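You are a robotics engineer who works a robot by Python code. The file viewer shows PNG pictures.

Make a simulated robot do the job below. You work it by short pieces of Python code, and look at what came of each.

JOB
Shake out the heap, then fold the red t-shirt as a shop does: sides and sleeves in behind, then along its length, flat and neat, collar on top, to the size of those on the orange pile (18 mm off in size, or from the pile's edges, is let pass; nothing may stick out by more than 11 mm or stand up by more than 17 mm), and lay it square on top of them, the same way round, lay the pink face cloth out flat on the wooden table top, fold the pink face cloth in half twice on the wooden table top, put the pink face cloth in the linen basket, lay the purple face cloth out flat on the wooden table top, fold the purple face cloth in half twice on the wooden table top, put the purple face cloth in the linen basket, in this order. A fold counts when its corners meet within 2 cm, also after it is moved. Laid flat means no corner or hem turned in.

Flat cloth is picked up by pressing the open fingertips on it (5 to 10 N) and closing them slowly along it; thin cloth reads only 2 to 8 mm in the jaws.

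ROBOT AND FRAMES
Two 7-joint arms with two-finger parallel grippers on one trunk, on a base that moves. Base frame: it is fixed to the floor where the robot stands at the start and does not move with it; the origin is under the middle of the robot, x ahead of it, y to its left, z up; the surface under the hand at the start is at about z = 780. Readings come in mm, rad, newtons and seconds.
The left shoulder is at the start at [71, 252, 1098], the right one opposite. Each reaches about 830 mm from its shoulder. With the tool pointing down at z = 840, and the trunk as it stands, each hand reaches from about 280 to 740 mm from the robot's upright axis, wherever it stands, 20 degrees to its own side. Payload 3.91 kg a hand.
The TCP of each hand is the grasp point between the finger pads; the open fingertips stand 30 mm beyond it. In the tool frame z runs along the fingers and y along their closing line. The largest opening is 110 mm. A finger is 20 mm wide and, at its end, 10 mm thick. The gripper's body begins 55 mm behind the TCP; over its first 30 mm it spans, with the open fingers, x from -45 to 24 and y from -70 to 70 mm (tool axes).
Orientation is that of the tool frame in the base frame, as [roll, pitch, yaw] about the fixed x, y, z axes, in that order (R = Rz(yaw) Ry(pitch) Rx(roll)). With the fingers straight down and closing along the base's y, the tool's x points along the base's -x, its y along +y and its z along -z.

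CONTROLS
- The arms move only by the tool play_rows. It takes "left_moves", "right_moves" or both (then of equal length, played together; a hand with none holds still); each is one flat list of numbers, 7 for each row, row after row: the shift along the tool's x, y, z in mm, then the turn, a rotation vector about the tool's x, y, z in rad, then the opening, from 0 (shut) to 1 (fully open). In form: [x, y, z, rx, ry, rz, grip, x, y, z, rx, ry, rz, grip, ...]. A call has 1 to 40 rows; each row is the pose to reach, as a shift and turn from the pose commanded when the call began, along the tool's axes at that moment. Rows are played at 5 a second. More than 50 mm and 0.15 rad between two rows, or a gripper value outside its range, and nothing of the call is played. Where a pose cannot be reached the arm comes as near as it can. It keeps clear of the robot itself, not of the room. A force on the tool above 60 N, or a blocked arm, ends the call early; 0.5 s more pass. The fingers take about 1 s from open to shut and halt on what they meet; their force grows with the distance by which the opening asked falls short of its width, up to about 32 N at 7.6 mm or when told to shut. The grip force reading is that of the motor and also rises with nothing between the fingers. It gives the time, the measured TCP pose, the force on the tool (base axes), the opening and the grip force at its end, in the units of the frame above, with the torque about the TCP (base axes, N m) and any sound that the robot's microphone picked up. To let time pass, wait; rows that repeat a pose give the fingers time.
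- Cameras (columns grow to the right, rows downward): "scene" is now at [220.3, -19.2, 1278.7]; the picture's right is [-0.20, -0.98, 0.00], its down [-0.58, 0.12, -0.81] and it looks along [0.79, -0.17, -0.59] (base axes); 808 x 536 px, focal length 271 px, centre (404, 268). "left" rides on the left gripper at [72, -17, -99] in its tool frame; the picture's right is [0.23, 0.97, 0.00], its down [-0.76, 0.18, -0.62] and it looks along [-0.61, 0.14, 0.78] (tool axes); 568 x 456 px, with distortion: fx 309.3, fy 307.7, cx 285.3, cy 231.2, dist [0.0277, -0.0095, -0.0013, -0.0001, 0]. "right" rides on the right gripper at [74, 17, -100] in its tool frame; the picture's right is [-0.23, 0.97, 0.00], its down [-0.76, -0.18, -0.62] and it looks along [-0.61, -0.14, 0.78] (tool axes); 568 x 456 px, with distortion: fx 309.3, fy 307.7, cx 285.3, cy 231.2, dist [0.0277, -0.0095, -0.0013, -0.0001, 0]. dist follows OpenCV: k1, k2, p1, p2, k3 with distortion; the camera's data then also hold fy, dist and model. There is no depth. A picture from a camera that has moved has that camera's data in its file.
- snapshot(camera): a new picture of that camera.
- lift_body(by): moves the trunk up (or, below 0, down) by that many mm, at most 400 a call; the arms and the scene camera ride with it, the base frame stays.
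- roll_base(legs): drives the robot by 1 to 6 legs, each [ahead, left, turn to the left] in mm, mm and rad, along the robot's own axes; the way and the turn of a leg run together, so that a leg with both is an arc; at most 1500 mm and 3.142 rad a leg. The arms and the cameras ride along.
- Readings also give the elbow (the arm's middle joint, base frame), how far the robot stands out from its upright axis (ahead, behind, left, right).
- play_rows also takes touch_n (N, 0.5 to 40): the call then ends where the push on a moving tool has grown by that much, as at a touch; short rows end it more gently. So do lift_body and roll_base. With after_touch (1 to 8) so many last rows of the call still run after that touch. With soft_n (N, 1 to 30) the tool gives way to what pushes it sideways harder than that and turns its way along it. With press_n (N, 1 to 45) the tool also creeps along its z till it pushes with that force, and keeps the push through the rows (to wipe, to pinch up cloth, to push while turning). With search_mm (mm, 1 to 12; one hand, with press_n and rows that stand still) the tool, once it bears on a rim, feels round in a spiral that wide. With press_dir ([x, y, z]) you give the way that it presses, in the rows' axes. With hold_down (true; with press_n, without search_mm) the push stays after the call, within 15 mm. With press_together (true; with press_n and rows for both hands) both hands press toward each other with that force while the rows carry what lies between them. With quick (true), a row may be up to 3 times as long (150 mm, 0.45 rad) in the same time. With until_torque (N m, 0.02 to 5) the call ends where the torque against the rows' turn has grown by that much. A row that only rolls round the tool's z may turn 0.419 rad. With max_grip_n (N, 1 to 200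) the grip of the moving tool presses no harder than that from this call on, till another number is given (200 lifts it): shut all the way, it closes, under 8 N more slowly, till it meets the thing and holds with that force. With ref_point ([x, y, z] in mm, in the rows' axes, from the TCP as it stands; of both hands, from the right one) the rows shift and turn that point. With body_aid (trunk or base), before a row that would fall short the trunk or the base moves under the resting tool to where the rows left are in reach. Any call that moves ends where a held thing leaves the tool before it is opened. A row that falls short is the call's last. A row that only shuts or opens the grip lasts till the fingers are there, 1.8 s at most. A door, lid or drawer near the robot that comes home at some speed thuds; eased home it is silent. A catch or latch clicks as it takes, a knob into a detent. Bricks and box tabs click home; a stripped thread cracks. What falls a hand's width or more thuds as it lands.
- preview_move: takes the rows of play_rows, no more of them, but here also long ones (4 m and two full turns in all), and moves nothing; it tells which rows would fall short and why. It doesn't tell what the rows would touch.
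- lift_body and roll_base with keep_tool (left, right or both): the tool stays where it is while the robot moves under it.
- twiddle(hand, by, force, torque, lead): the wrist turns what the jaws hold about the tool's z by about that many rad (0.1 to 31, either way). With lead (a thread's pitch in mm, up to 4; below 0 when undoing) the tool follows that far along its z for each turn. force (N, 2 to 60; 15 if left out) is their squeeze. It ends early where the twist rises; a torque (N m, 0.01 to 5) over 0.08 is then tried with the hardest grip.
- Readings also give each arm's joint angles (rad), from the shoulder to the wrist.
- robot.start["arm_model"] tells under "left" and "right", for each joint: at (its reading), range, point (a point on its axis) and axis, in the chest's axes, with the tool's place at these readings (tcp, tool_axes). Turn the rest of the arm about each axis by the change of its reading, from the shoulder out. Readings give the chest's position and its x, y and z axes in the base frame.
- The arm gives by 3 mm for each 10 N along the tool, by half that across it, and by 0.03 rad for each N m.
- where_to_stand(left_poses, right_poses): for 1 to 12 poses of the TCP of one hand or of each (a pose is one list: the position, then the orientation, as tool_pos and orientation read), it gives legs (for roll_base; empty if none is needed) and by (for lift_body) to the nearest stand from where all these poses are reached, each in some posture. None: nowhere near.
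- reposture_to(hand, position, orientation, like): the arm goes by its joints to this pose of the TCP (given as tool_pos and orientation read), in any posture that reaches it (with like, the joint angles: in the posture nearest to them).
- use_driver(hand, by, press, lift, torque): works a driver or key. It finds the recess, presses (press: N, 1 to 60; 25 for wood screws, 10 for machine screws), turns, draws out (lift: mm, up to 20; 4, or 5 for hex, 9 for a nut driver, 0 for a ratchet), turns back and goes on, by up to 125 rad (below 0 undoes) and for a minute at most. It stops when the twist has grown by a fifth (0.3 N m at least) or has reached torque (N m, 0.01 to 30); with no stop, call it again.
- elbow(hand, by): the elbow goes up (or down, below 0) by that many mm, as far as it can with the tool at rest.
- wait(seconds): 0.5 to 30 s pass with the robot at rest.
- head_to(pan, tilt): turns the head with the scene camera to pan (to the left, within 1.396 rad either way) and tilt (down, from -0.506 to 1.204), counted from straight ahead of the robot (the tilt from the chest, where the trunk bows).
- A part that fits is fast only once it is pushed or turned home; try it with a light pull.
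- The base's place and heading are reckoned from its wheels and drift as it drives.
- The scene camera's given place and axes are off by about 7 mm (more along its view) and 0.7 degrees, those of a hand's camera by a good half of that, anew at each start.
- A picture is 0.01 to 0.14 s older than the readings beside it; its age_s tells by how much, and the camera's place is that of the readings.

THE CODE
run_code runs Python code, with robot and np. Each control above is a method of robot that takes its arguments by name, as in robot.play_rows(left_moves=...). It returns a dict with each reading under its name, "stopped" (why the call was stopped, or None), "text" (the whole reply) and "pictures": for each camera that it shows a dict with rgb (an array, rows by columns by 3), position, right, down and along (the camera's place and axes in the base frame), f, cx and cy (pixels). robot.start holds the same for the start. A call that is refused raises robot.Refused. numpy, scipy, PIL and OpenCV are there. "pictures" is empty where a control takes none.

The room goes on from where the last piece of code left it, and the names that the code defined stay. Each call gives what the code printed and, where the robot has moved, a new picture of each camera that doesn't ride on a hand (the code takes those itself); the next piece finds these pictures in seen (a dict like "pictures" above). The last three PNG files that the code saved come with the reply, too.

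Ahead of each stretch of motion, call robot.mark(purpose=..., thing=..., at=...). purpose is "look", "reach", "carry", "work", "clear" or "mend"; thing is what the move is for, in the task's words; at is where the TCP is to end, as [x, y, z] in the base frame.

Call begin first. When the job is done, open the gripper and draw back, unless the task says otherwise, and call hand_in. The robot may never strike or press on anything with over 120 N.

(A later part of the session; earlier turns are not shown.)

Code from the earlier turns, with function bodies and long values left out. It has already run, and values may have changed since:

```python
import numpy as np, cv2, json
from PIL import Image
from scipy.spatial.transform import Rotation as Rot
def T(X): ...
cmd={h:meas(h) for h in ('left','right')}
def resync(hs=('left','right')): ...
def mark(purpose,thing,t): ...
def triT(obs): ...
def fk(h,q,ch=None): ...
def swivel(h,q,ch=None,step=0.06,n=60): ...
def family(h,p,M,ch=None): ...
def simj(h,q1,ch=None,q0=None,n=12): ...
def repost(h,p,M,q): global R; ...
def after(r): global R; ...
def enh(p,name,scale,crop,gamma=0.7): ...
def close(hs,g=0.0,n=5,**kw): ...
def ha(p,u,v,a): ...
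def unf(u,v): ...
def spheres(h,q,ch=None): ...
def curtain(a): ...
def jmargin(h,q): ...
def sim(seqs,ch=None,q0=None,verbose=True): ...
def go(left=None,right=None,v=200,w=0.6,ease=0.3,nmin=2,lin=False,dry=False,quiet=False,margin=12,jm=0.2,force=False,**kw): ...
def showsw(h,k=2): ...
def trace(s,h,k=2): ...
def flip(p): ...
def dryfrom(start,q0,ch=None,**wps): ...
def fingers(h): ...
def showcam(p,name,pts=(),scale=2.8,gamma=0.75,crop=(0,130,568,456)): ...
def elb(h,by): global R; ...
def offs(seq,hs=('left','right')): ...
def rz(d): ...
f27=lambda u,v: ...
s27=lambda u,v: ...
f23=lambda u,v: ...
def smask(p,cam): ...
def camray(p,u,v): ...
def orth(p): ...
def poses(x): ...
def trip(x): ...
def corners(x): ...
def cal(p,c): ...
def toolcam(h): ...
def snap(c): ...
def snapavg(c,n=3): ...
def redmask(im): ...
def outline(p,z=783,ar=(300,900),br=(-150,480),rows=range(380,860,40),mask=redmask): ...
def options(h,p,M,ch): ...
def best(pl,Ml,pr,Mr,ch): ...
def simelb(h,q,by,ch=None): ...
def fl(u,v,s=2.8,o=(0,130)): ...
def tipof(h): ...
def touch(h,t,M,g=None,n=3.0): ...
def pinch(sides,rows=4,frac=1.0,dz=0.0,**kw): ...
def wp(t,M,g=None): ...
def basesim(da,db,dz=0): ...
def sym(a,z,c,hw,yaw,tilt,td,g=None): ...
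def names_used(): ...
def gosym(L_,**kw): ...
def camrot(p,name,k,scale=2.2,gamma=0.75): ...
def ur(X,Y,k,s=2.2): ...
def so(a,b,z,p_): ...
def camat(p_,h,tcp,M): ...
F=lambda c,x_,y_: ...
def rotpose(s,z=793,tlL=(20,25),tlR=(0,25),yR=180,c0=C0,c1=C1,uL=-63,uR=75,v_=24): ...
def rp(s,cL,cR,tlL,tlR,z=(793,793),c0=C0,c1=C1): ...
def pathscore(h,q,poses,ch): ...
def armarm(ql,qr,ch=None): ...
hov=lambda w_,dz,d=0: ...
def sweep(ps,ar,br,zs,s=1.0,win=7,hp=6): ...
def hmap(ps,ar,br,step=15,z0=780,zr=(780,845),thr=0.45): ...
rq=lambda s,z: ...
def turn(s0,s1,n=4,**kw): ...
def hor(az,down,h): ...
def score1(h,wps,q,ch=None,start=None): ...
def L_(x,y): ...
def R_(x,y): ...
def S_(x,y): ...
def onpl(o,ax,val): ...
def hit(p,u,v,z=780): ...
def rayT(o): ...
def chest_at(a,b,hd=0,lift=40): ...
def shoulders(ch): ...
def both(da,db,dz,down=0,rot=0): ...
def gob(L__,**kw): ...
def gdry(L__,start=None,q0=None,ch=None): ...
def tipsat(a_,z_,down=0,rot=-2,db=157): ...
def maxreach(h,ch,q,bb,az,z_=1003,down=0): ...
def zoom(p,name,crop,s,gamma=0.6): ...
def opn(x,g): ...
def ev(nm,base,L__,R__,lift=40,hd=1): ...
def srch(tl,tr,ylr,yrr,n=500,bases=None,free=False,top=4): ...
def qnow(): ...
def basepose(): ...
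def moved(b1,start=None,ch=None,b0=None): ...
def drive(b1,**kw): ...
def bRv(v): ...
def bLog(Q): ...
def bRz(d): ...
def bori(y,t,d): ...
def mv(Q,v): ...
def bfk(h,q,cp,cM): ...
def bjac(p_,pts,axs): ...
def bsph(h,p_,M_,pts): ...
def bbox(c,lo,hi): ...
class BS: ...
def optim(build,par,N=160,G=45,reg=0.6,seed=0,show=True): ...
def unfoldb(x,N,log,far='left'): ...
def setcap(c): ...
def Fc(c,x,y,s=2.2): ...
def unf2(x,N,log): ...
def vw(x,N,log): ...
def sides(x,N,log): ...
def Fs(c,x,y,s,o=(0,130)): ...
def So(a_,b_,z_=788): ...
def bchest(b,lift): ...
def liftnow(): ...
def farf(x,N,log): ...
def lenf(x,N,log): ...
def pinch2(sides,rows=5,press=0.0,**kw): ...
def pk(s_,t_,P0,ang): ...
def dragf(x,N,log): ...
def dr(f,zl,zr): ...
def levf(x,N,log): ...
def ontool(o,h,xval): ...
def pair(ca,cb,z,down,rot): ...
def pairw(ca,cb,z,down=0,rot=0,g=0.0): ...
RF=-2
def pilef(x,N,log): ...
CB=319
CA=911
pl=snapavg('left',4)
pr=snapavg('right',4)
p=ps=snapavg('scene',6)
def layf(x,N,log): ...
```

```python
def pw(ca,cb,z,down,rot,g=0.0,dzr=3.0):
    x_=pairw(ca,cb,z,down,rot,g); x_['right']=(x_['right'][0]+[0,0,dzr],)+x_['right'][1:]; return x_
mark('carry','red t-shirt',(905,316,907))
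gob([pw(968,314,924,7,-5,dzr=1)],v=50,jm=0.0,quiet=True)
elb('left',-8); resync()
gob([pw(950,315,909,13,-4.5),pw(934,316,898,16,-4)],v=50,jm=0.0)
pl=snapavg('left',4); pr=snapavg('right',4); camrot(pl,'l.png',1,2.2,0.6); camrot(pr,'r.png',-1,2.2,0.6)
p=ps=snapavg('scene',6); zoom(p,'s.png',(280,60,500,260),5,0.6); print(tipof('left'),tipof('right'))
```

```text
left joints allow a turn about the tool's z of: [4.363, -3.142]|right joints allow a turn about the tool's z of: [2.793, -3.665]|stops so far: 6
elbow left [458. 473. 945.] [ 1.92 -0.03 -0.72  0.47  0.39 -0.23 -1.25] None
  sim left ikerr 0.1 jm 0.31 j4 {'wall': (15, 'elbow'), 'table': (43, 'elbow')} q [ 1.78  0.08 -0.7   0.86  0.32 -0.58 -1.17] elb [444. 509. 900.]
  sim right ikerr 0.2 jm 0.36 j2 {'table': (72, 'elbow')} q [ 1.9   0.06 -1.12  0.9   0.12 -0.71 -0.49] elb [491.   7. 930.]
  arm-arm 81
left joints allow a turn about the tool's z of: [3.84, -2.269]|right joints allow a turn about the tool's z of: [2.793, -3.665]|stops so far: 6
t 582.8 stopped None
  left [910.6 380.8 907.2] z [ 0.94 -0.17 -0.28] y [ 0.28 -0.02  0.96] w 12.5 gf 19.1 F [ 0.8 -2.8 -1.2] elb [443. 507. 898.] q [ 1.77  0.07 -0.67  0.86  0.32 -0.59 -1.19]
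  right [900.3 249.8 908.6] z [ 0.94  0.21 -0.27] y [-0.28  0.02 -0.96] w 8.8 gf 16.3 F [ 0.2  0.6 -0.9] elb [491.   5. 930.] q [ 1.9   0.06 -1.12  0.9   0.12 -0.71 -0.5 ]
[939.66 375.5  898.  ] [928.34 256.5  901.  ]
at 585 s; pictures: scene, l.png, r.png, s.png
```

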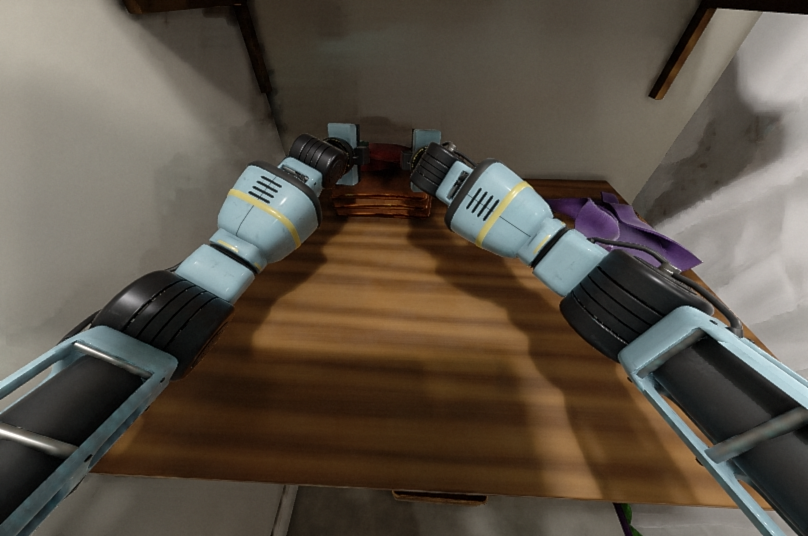

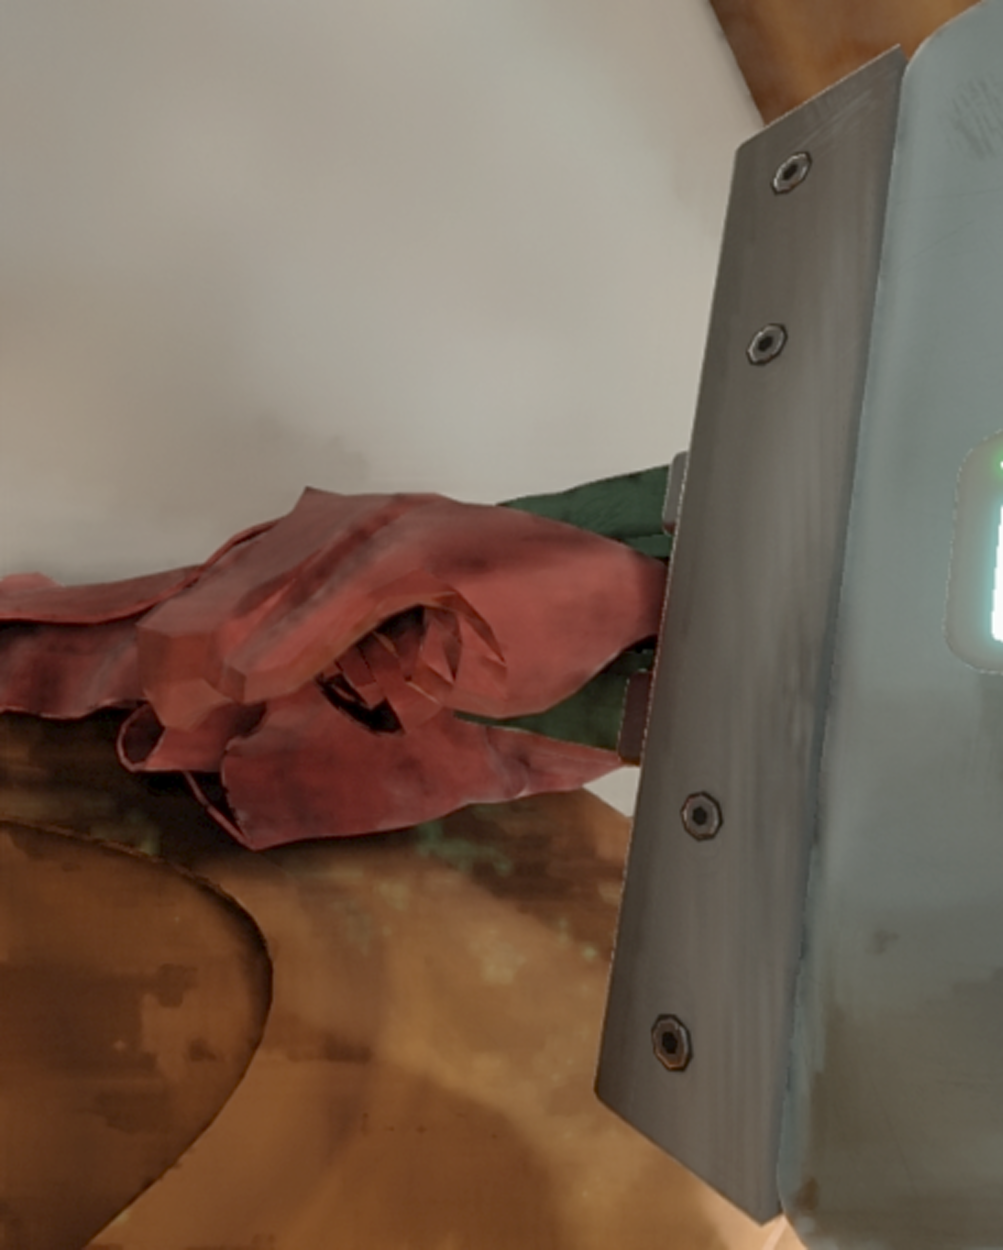

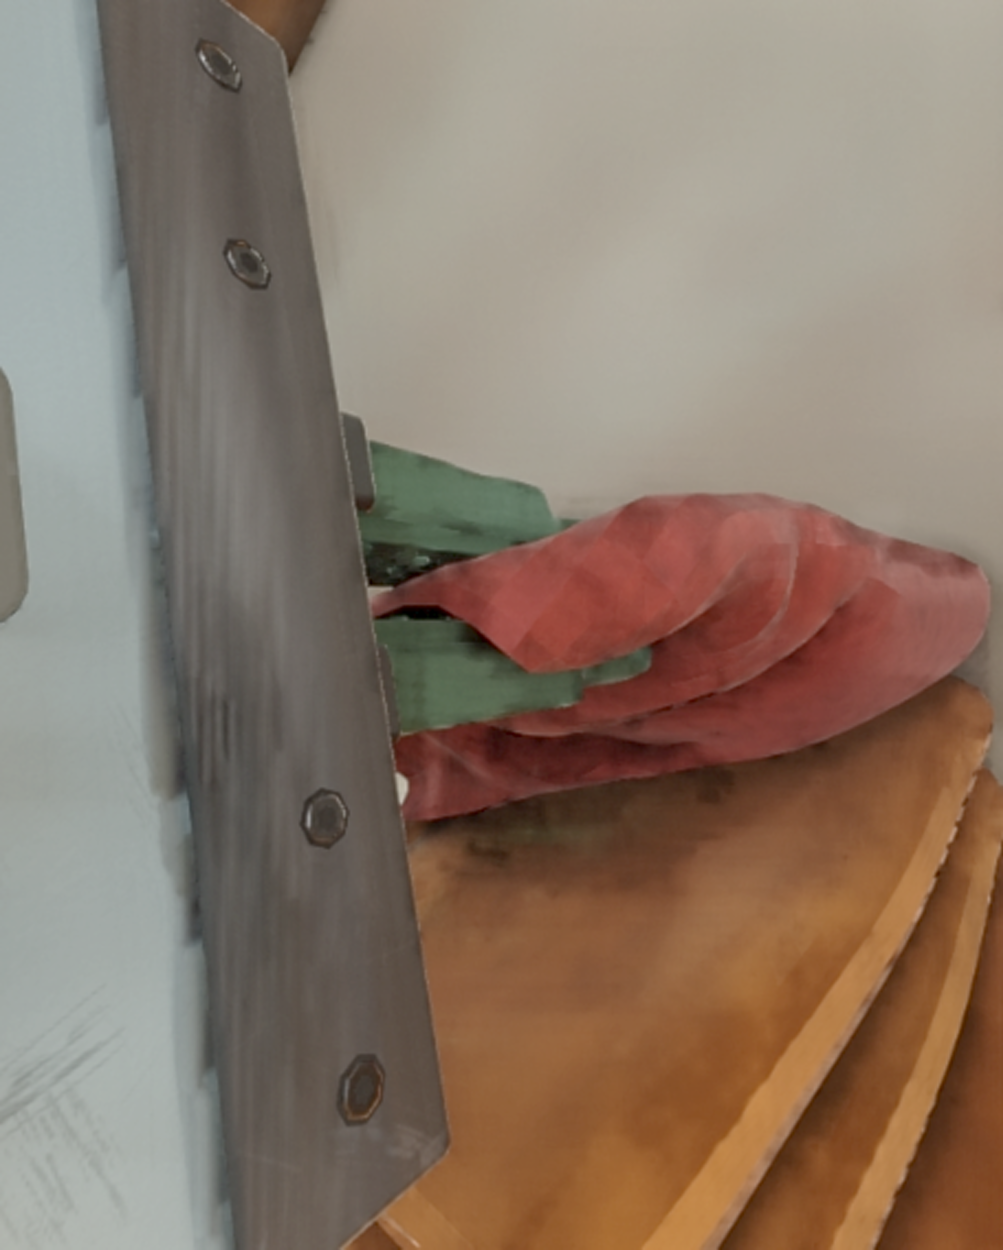

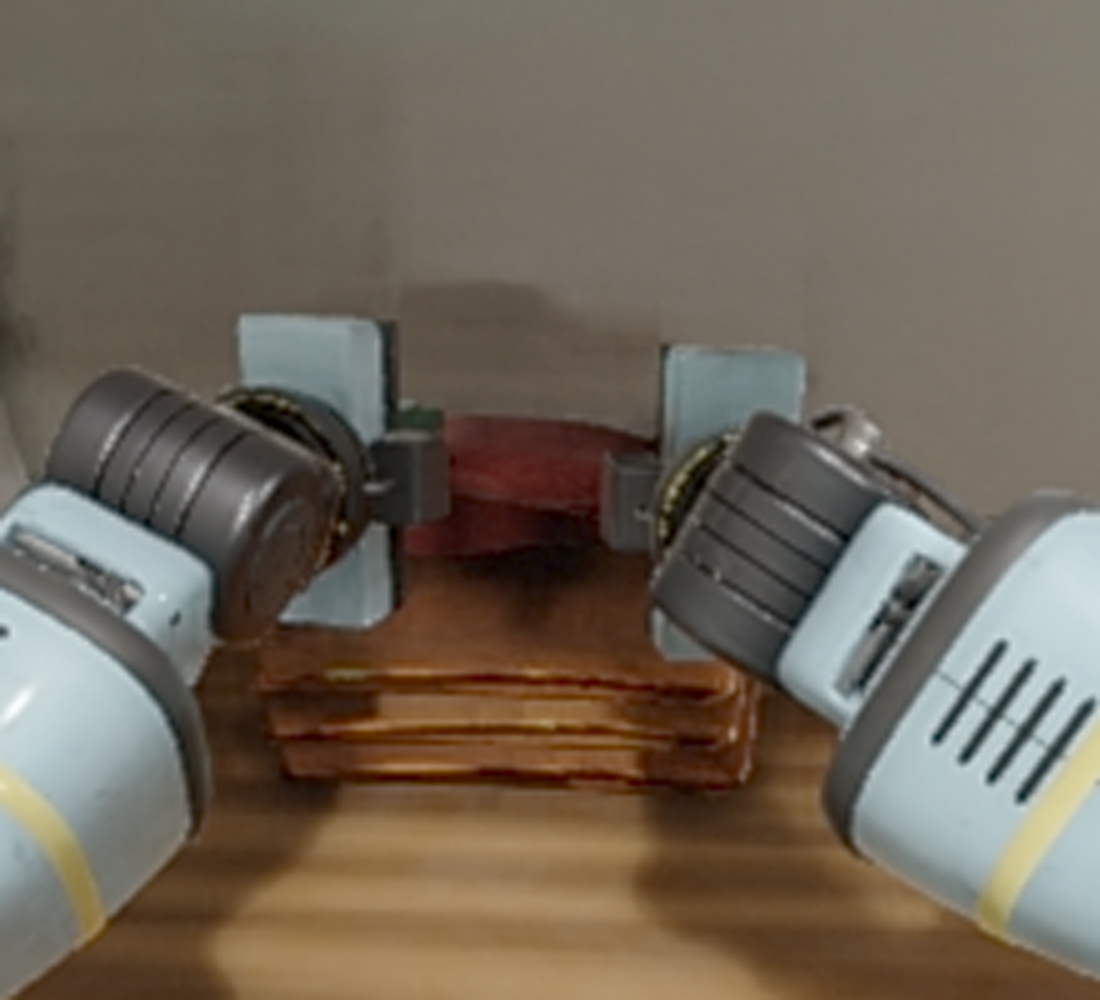

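```python
print('corner',[onpl(L_(250,849),2,z_).tolist() for z_ in (838,843,848)], 'edge',[onpl(L_(*q_),2,843).tolist() for q_ in ((400,828),(470,805),(580,787))])
print('R edge',[onpl(R_(*q_),2,849).tolist() for q_ in ((415,820),(560,792),(700,768),(800,748),(900,705))])
print(T(pl['position']),T(pr['position']))
pl8=snapavg('left',10); im=np.rot90(pl8['rgb'],1)[250:430,0:300]; im=(255*np.clip(im/255.*1.8,0,1)**0.7).astype(np.uint8); Image.fromarray(cv2.resize(np.ascontiguousarray(im),None,fx=4.4,fy=4.4,interpolation=cv2.INTER_CUBIC)).save('l.png')
p=ps=snapavg('scene',12); zoom(p,'s.png',(335,125,435,225),9,0.5)
```

```text
corner [[941.6, 393.7, 838.0], [933.6, 399.1, 843.0], [925.5, 404.5, 848.0]] edge [[940.1, 354.4, 843.0], [952.6, 316.7, 843.0], [968.9, 235.4, 843.0]]
R edge [[944.1, 390.4, 849.0], [958.4, 322.4, 849.0], [966.5, 274.1, 849.0], [972.9, 248.4, 849.0], [993.6, 231.2, 849.0]]
[817.92 476.61 914.86] [819.11 159.1  910.51]
at 589 s; pictures: l.png, s.png
```

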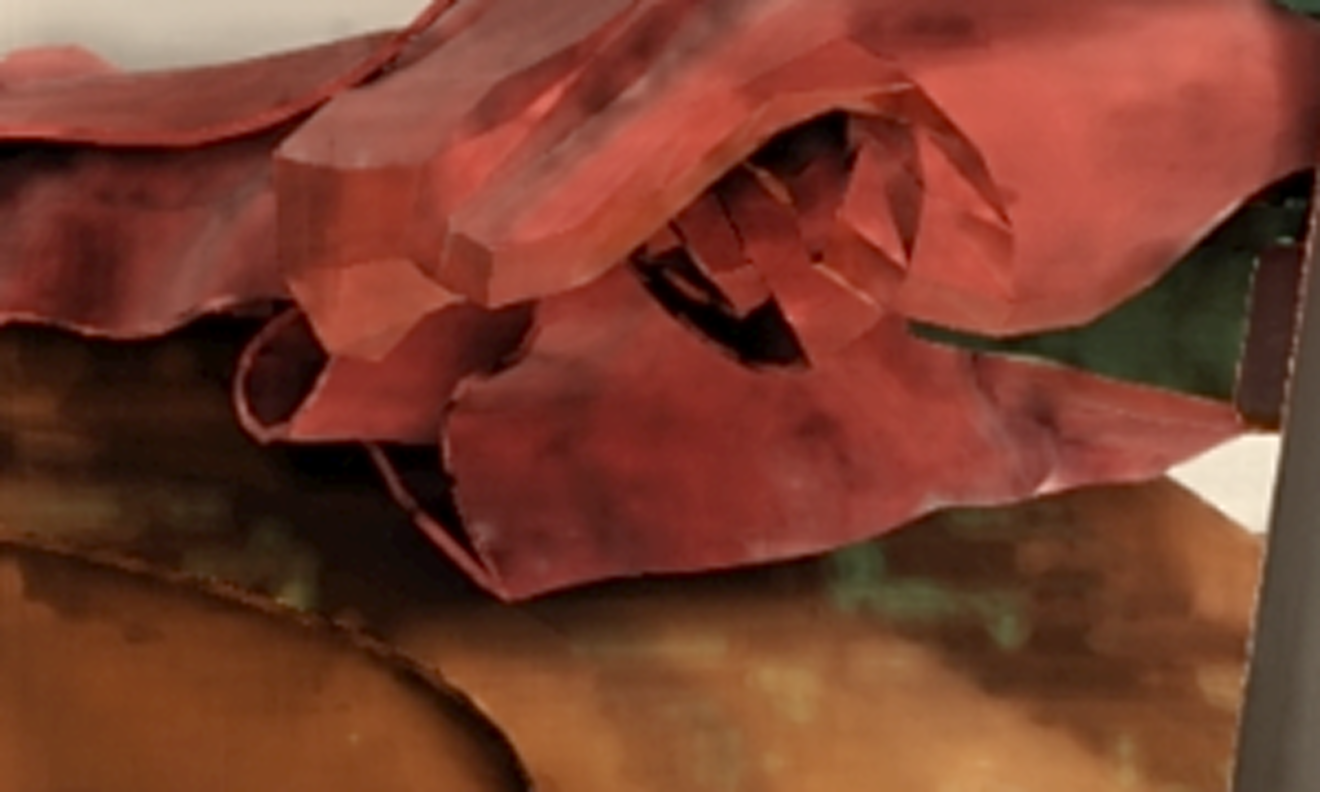

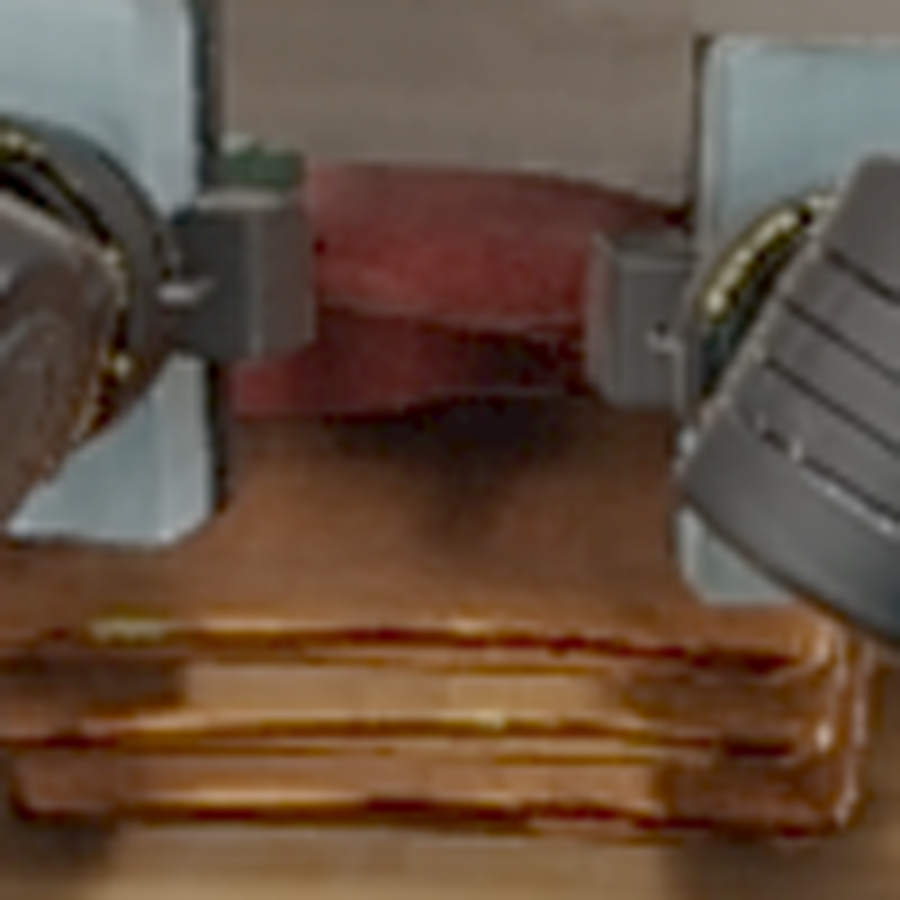

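```python
mark('mend','red t-shirt',(948,370,942))
def lw(a_,b_,z_,down,rot,g=0.0,roll=0): return wp((a_,b_,z_),rz(rot)@Rot.from_euler('y',down,degrees=True).as_matrix()@Rot.from_euler('x',roll,degrees=True).as_matrix()@hor(-6,0,'left'),g)
def rw(a_,b_,z_,down,rot,g=0.0,roll=0): return wp((a_,b_,z_),rz(rot)@Rot.from_euler('y',down,degrees=True).as_matrix()@Rot.from_euler('x',roll,degrees=True).as_matrix()@hor(16,0,'right'),g)
go(left=[lw(960,371,925,8,-7,roll=5),lw(979,362,944,1,-10,roll=10)],right=[rw(931,257,901,16,-6,roll=3),rw(936,258,903,16,-9,roll=6)],v=60,jm=0.0)
def lookp(n=4):
    global pl,pr,p,ps
    pl=snapavg('left',n); pr=snapavg('right',n); camrot(pl,'l.png',1,2.2,0.55); camrot(pr,'r.png',-1,2.2,0.55)
    p=ps=snapavg('scene',8); zoom(p,'s.png',(315,95,465,235),7,0.5); print(tipof('left'),tipof('right'))
lookp()
```

```text
sim left ikerr 0.2 jm 0.04 j4 {'wall': (18, 'elbow'), 'table': (43, 'elbow')} q [ 2.13 -0.05 -1.88  0.24  1.22  0.11 -1.11] elb [462. 457. 983.]
  sim right ikerr 0.2 jm 0.38 j2 {'table': (70, 'elbow')} q [ 1.9  -0.02 -1.07  0.79 -0.04 -0.74 -0.31] elb [487.  34. 931.]
  arm-arm 72
left joints allow a turn about the tool's z of: [3.665, -4.538]|right joints allow a turn about the tool's z of: [2.793, -3.665]|stops so far: 6
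t 592.7 stopped None
  left [949.2 369.9 945.7] z [ 0.96 -0.28 -0.04] y [-0.01 -0.17  0.99] w 12.5 gf 19.2 F [-0.9 -4.2 -2.7] elb [463. 466. 978.] q [ 2.08 -0.02 -1.43  0.29  0.27  0.05 -0.61]
  right [907.4 254.1 910.2] z [ 0.96  0.13 -0.24] y [-0.25  0.15 -0.96] w 8.8 gf 16.3 F [ 1.3  2.  -0.1] elb [488.  33. 930.] q [ 1.9  -0.02 -1.07  0.79 -0.03 -0.74 -0.31]
[979. 362. 944.] [936. 258. 903.]
at 593 s; pictures: scene, l.png, r.png, s.png
```

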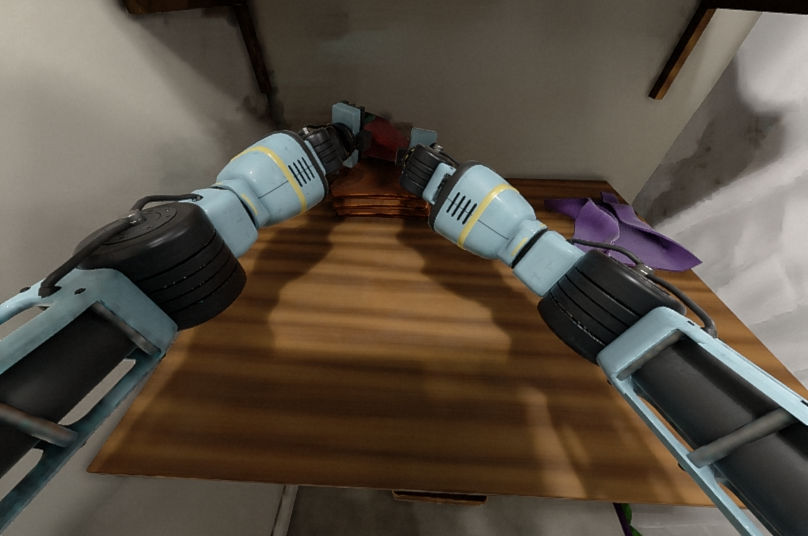

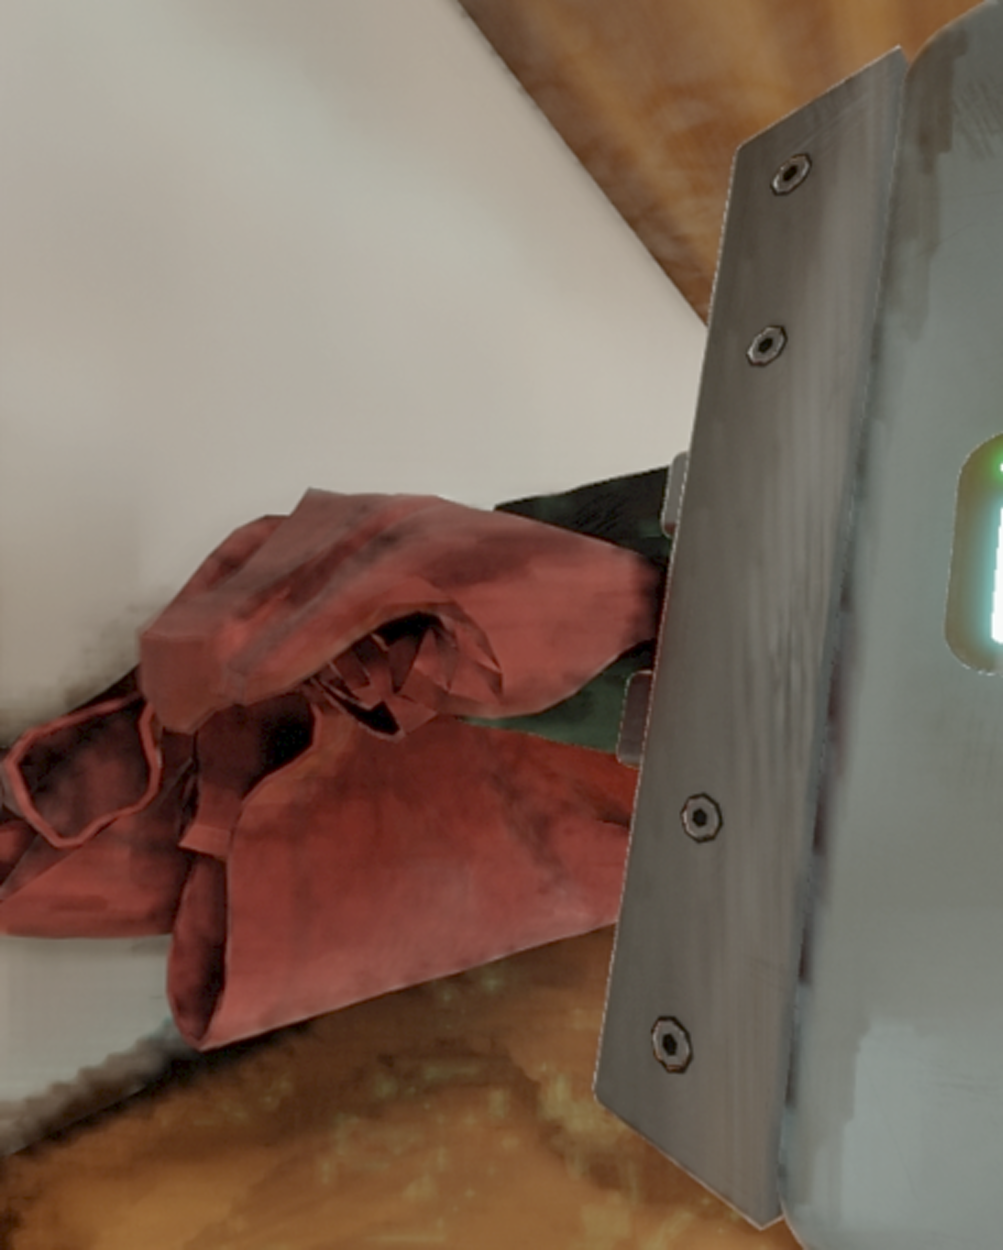

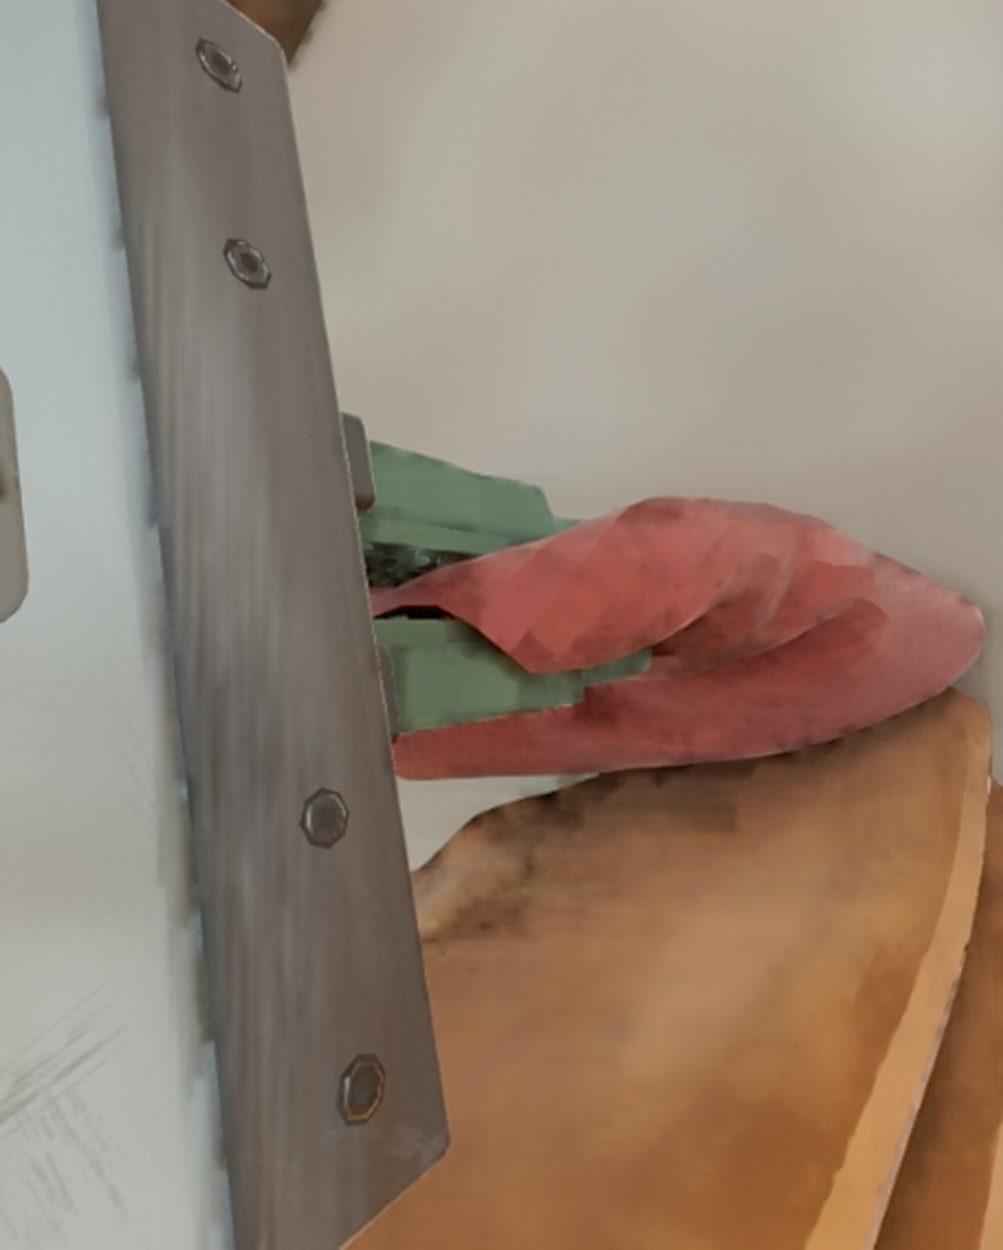

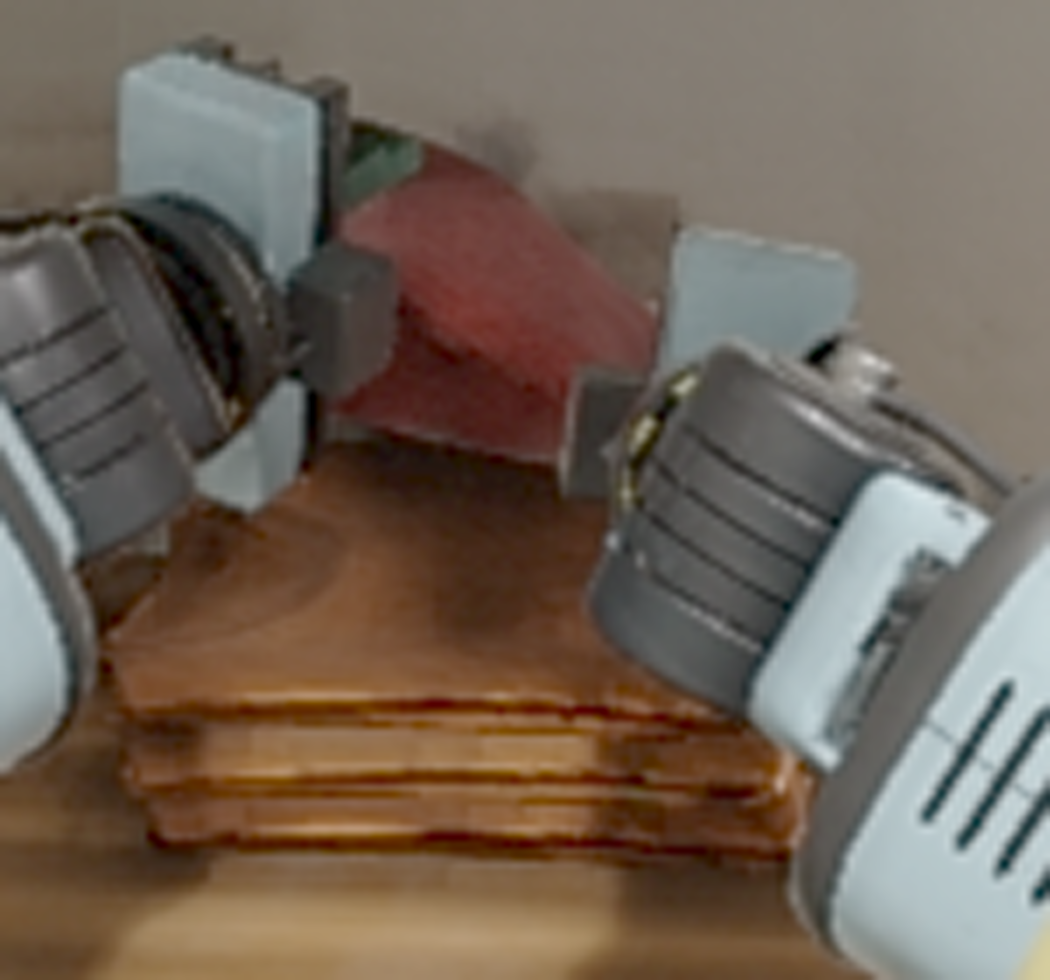

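```python
print('corner',[onpl(L_(200,1048),1,b_).tolist() for b_ in (375,385,395)],[onpl(R_(400,775),1,b_).tolist() for b_ in (375,385,395)], triT([L_(200,1048),R_(400,775)]))
q0=qnow(); pts=fk('left',q0['left'])[2]; print('sh',pts[1].round(),'el',pts[3].round(),'wr',pts[5].round())
for x_ in swivel('left',q0['left'],step=0.2,n=8): print(x_[0].round(2),x_[1].round())
LW=[lw(965,366,926,4,-9,roll=8),lw(940,372,914,8,-7,roll=6)]; RW=[rw(926,258,897,16,-8,roll=5),rw(918,258,890,16,-6,roll=4)]
dryfrom(dict(cmd),q0,left=LW,right=RW);
```

```text
corner [[1029.5, 375.0, 829.5], [1013.8, 385.0, 840.7], [998.1, 395.0, 851.9]] [[956.7, 375.0, 885.0], [963.7, 385.0, 884.1], [970.6, 395.0, 883.2]] (array([976.1, 409.3, 876. ]), [7.2, 7.2])
sh [ 130.  478. 1011.] el [462. 466. 978.] wr [767. 423. 954.]
[ 2.02 -0.04 -1.05  0.29 -1.    0.07  0.28] [462. 464. 972.]
[ 2.03 -0.04 -1.11  0.29 -0.84  0.07  0.19] [462. 464. 973.]
[ 2.04 -0.03 -1.17  0.29 -0.68  0.06  0.08] [462. 465. 974.]
[ 2.05 -0.03 -1.22  0.29 -0.52  0.06 -0.03] [462. 465. 975.]
[ 2.05 -0.03 -1.27  0.29 -0.36  0.05 -0.14] [462. 465. 976.]
[ 2.06 -0.03 -1.31  0.29 -0.2   0.05 -0.25] [462. 465. 976.]
[ 2.06 -0.02 -1.35  0.29 -0.05  0.05 -0.37] [462. 466. 977.]
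[ 2.07 -0.02 -1.39  0.29  0.11  0.05 -0.49] [462. 466. 978.]
[ 2.08 -0.02 -1.47  0.29  0.42  0.05 -0.72] [462. 466. 979.]
[ 2.09 -0.02 -1.52  0.29  0.58  0.06 -0.83] [462. 466. 980.]
[ 2.1  -0.02 -1.57  0.29  0.74  0.06 -0.94] [463. 466. 981.]
[ 2.1  -0.02 -1.63  0.29  0.9   0.07 -1.04] [463. 466. 982.]
[ 2.11 -0.02 -1.71  0.29  1.07  0.08 -1.13] [463. 466. 983.]
[ 2.13 -0.02 -1.8   0.29  1.23  0.09 -1.2 ] [463. 466. 985.]
[ 2.14 -0.03 -1.91  0.29  1.38  0.11 -1.24] [463. 465. 987.]
[ 2.16 -0.04 -2.04  0.29  1.53  0.13 -1.26] [463. 464. 989.]
  sim left ikerr 0.2 jm 0.28 j4 {'wall': (-26, 'elbow')} q [ 1.94  0.23 -1.24  0.88  0.25 -0.36 -0.68] elb [448. 551. 940.]
  sim right ikerr 0.1 jm 0.4 j2 {'table': (56, 'elbow')} q [ 1.85  0.06 -1.09  0.95 -0.   -0.77 -0.36] elb [486.   7. 913.]
  arm-arm 74
--
at 593 s; pictures: none, as the robot has not moved
```

```python
mark('carry','red t-shirt',(938,372,928))
go(left=[lw(968,364,927,4,-9,roll=9)],right=[rw(927,258,897,16,-8,roll=5)],v=50,jm=0.0)
q0=qnow()
LW=[lw(945,370,912,8,-7,roll=7),lw(925,374,900,11,-6,roll=5)]; RW=[rw(918,258,890,16,-6,roll=4),rw(908,258,883,16,-5,roll=3)]
for x_ in swivel('left',q0['left'],step=0.2,n=8)[:8]:
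    print(x_[0].round(2),x_[1].round()); s_=BS(1,q=dict(left=x_[0],right=q0['right']),log=True); s_.j4=0; s_.move((tuple(LW[1][0]+30*LW[1][1][:,2]),LW[1][1]),None,n=8)
lookp()
```

```text
sim left ikerr 0.1 jm 0.12 j4 {'wall': (21, 'elbow')} q [ 2.01  0.09 -1.32  0.55  0.25 -0.12 -0.69] elb [459. 504. 961.]
  sim right ikerr 0.1 jm 0.38 j2 {'table': (64, 'elbow')} q [ 1.87  0.01 -1.08  0.87 -0.03 -0.77 -0.33] elb [487.  22. 922.]
  arm-arm 72
left joints allow a turn about the tool's z of: [4.363, -4.712]|right joints allow a turn about the tool's z of: [2.618, -3.665]|stops so far: 6
t 594.3 stopped None
  left [938.8 372.4 929.9] z [ 0.96 -0.26 -0.09] y [ 0.05 -0.16  0.99] w 12.5 gf 19.6 F [-0.4 -3.3 -2. ] elb [460. 507. 964.] q [ 2.02  0.1  -1.35  0.56  0.25 -0.13 -0.64]
  right [897.5 254.1 903.8] z [ 0.96  0.14 -0.24] y [-0.26  0.13 -0.96] w 8.8 gf 16.0 F [ 1.3  1.2 -1. ] elb [487.  21. 921.] q [ 1.87  0.01 -1.08  0.88 -0.03 -0.77 -0.33]
[ 1.85 -0.03 -0.52  0.56  0.64 -0.25 -1.87] [453. 476. 925.]
  move {'ljm': 43, 'lwall': 43, 'lfurn': 1} Lelb [424. 482. 858.] Relb [483.  20. 920.] tips [925. 374. 900.] [923. 257. 894.]
[ 1.87 -0.   -0.65  0.56  0.64 -0.23 -1.74] [454. 484. 929.]
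  move {'lwall': 28, 'lfurn': 6} Lelb [426. 497. 864.] Relb [483.  20. 920.] tips [925. 374. 900.] [923. 257. 894.]
[ 1.89  0.02 -0.78  0.56  0.63 -0.2  -1.59] [455. 490. 934.]
  move {'lwall': 14, 'lfurn': 13} Lelb [429. 511. 871.] Relb [483.  20. 920.] tips [925. 374. 900.] [923. 257. 894.]
[ 1.91  0.05 -0.9   0.56  0.6  -0.18 -1.44] [456. 495. 940.]
  move {'lwall': 1, 'lfurn': 22} Lelb [431. 523. 880.] Relb [483.  20. 920.] tips [925. 374. 900.] [923. 257. 894.]
[ 1.94  0.06 -1.01  0.56  0.55 -0.17 -1.28] [457. 499. 945.]
  move {'lwall': -9, 'lfurn': 32} Lelb [433. 535. 890.] Relb [483.  20. 920.] tips [925. 374. 900.] [923. 257. 894.]
[ 1.96  0.08 -1.11  0.56  0.49 -0.15 -1.12] [458. 502. 950.]
  move {'lwall': -19, 'lfurn': 44} Lelb [435. 545. 901.] Relb [483.  20. 920.] tips [925. 374. 900.] [923. 257. 894.]
[ 1.98  0.09 -1.2   0.56  0.42 -0.14 -0.96] [458. 504. 955.]
  move {'lwall': -28} Lelb [438. 553. 915.] Relb [483.  20. 920.] tips [925. 374. 900.] [923. 257. 894.]
[ 2.01  0.09 -1.28  0.56  0.33 -0.13 -0.8 ] [459. 505. 959.]
  move {'lwall': -35} Lelb [440. 560. 929.] Relb [483.  20. 920.] tips [925. 374. 900.] [923. 257. 894.]
[968. 364. 927.] [927. 258. 897.]
at 595 s; pictures: scene, l.png, r.png, s.png
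```

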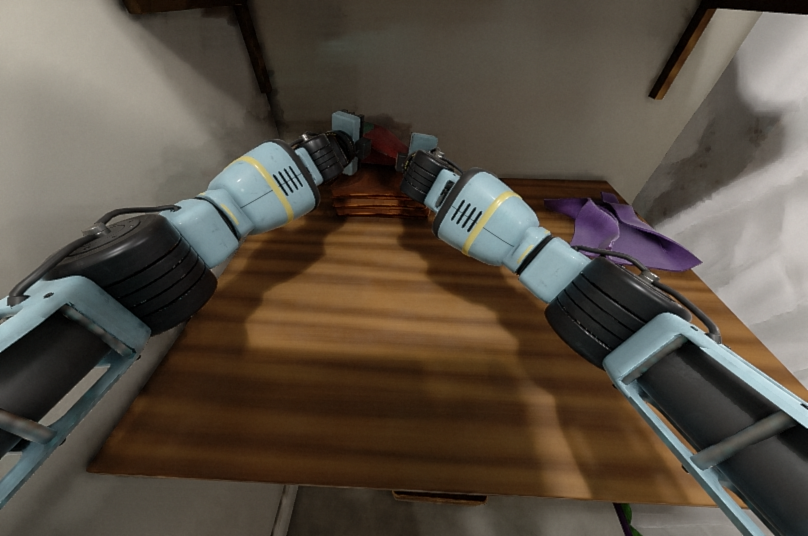

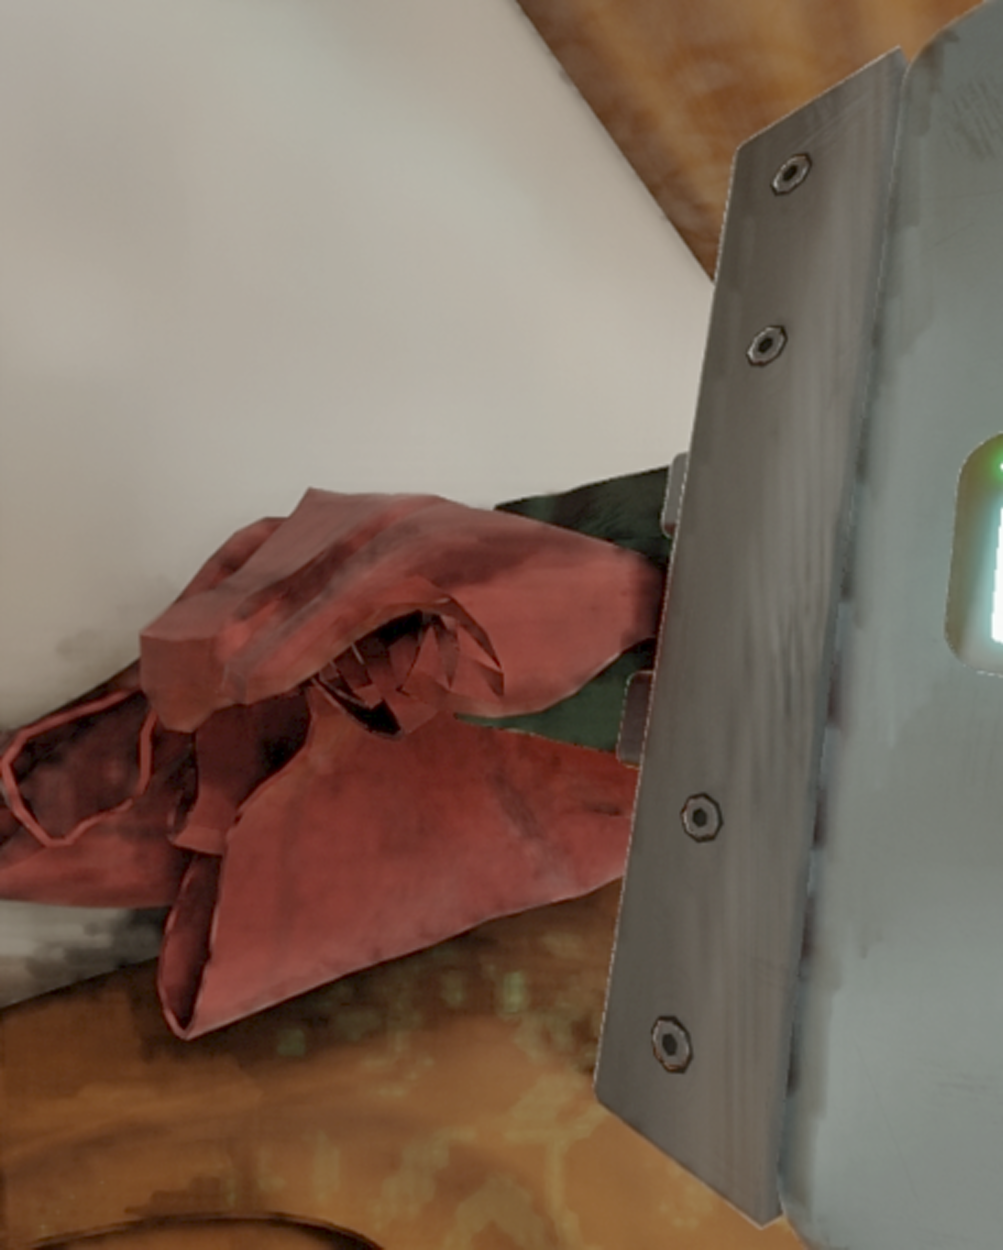

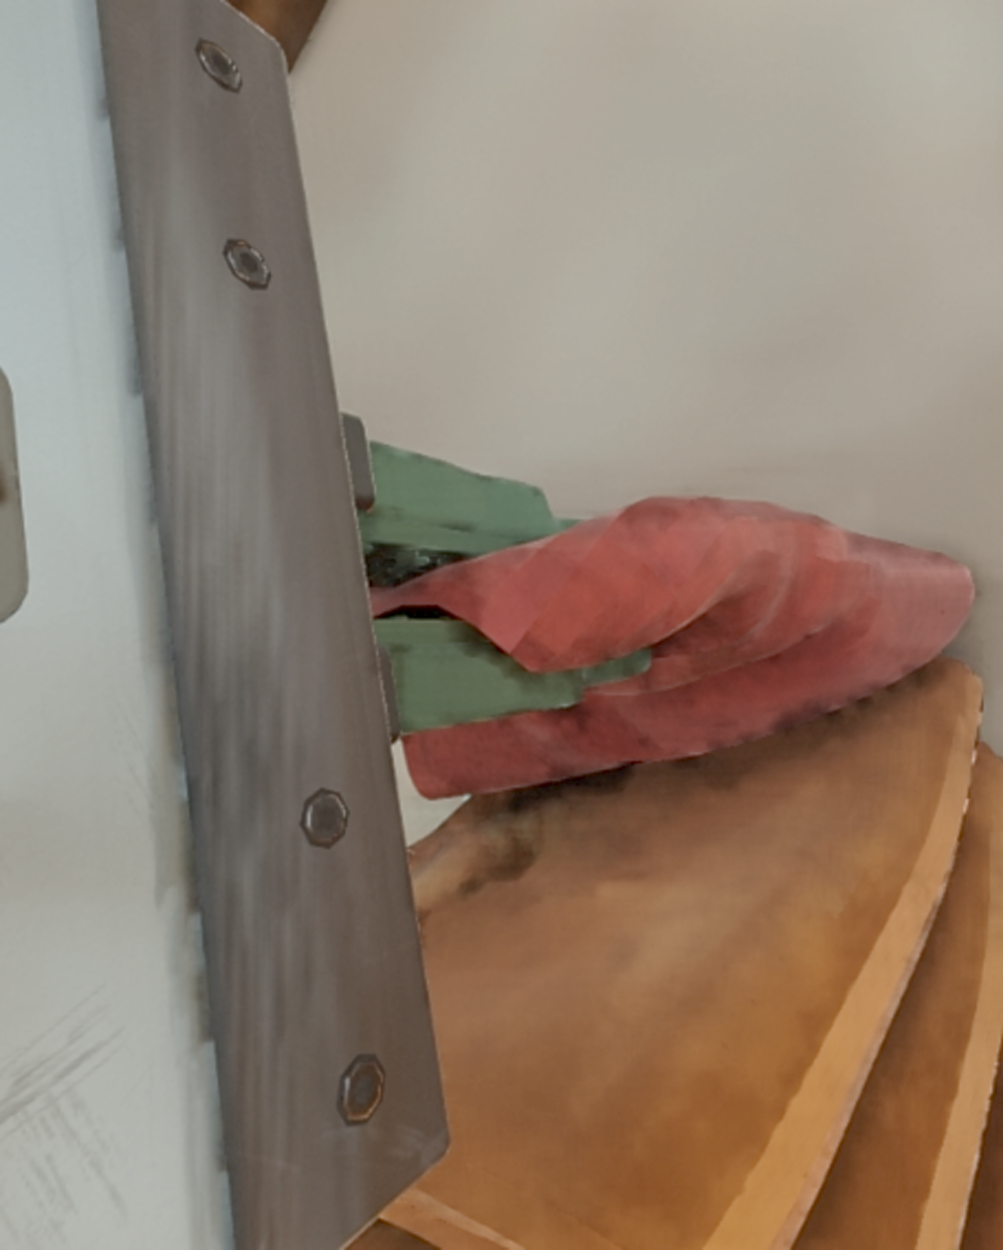

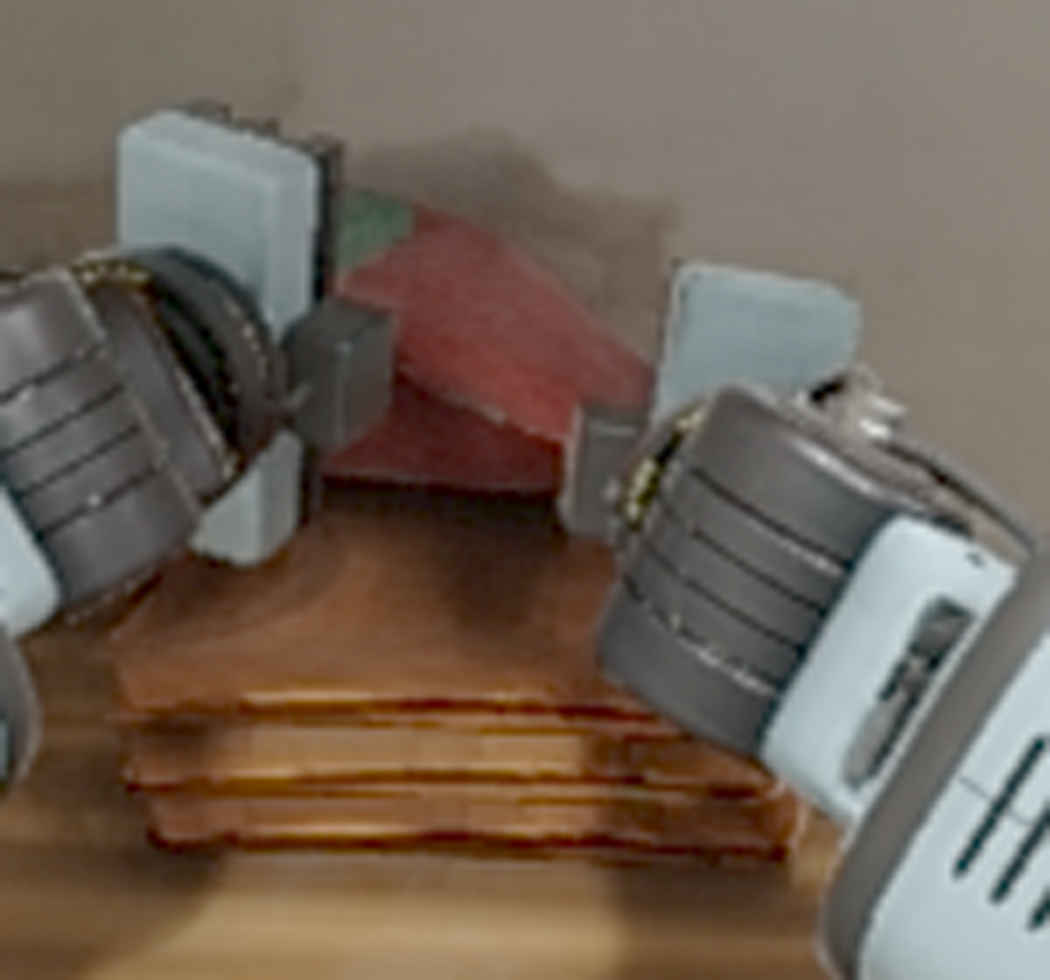

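```python
elb('left',-37); resync()
mark('carry','red t-shirt',(915,378,914))
go(left=[lw(959,366,917,6,-8,roll=8),lw(940,371,909,9,-7,roll=7)],right=[rw(922,258,893,16,-7,roll=5),rw(912,258,887,16,-6,roll=4)],v=70,jm=0.0)
lookp()
```

```text
elbow left [455. 487. 932.] [ 1.88  0.01 -0.74  0.56  0.6  -0.2  -1.61] None
  sim left ikerr 0.1 jm 0.4 j4 {'wall': (21, 'elbow'), 'table': (27, 'elbow')} q [ 1.72  0.06 -0.58  0.88  0.32 -0.47 -1.45] elb [438. 504. 884.]
  sim right ikerr 0.0 jm 0.42 j2 {'table': (50, 'elbow')} q [ 1.83  0.07 -1.09  1.   -0.01 -0.79 -0.36] elb [485.   3. 908.]
  arm-arm 73
left joints allow a turn about the tool's z of: [4.014, -1.92]|right joints allow a turn about the tool's z of: [2.618, -3.665]|stops so far: 6
t 598.0 stopped None
  left [910.3 377.4 914.5] z [ 0.96 -0.23 -0.17] y [ 0.14 -0.14  0.98] w 12.5 gf 19.2 F [ 0.7 -2.2 -1.2] elb [437. 503. 883.] q [ 1.71  0.05 -0.56  0.88  0.33 -0.47 -1.47]
  right [883.1 252.9 894.3] z [ 0.95  0.18 -0.24] y [-0.26  0.1  -0.96] w 8.8 gf 16.0 F [ 0.3  0.2 -1.1] elb [486.   1. 912.] q [ 1.84  0.08 -1.12  1.   -0.01 -0.79 -0.33]
[940. 371. 909.] [912. 258. 887.]
at 598 s; pictures: scene, l.png, r.png, s.png
```

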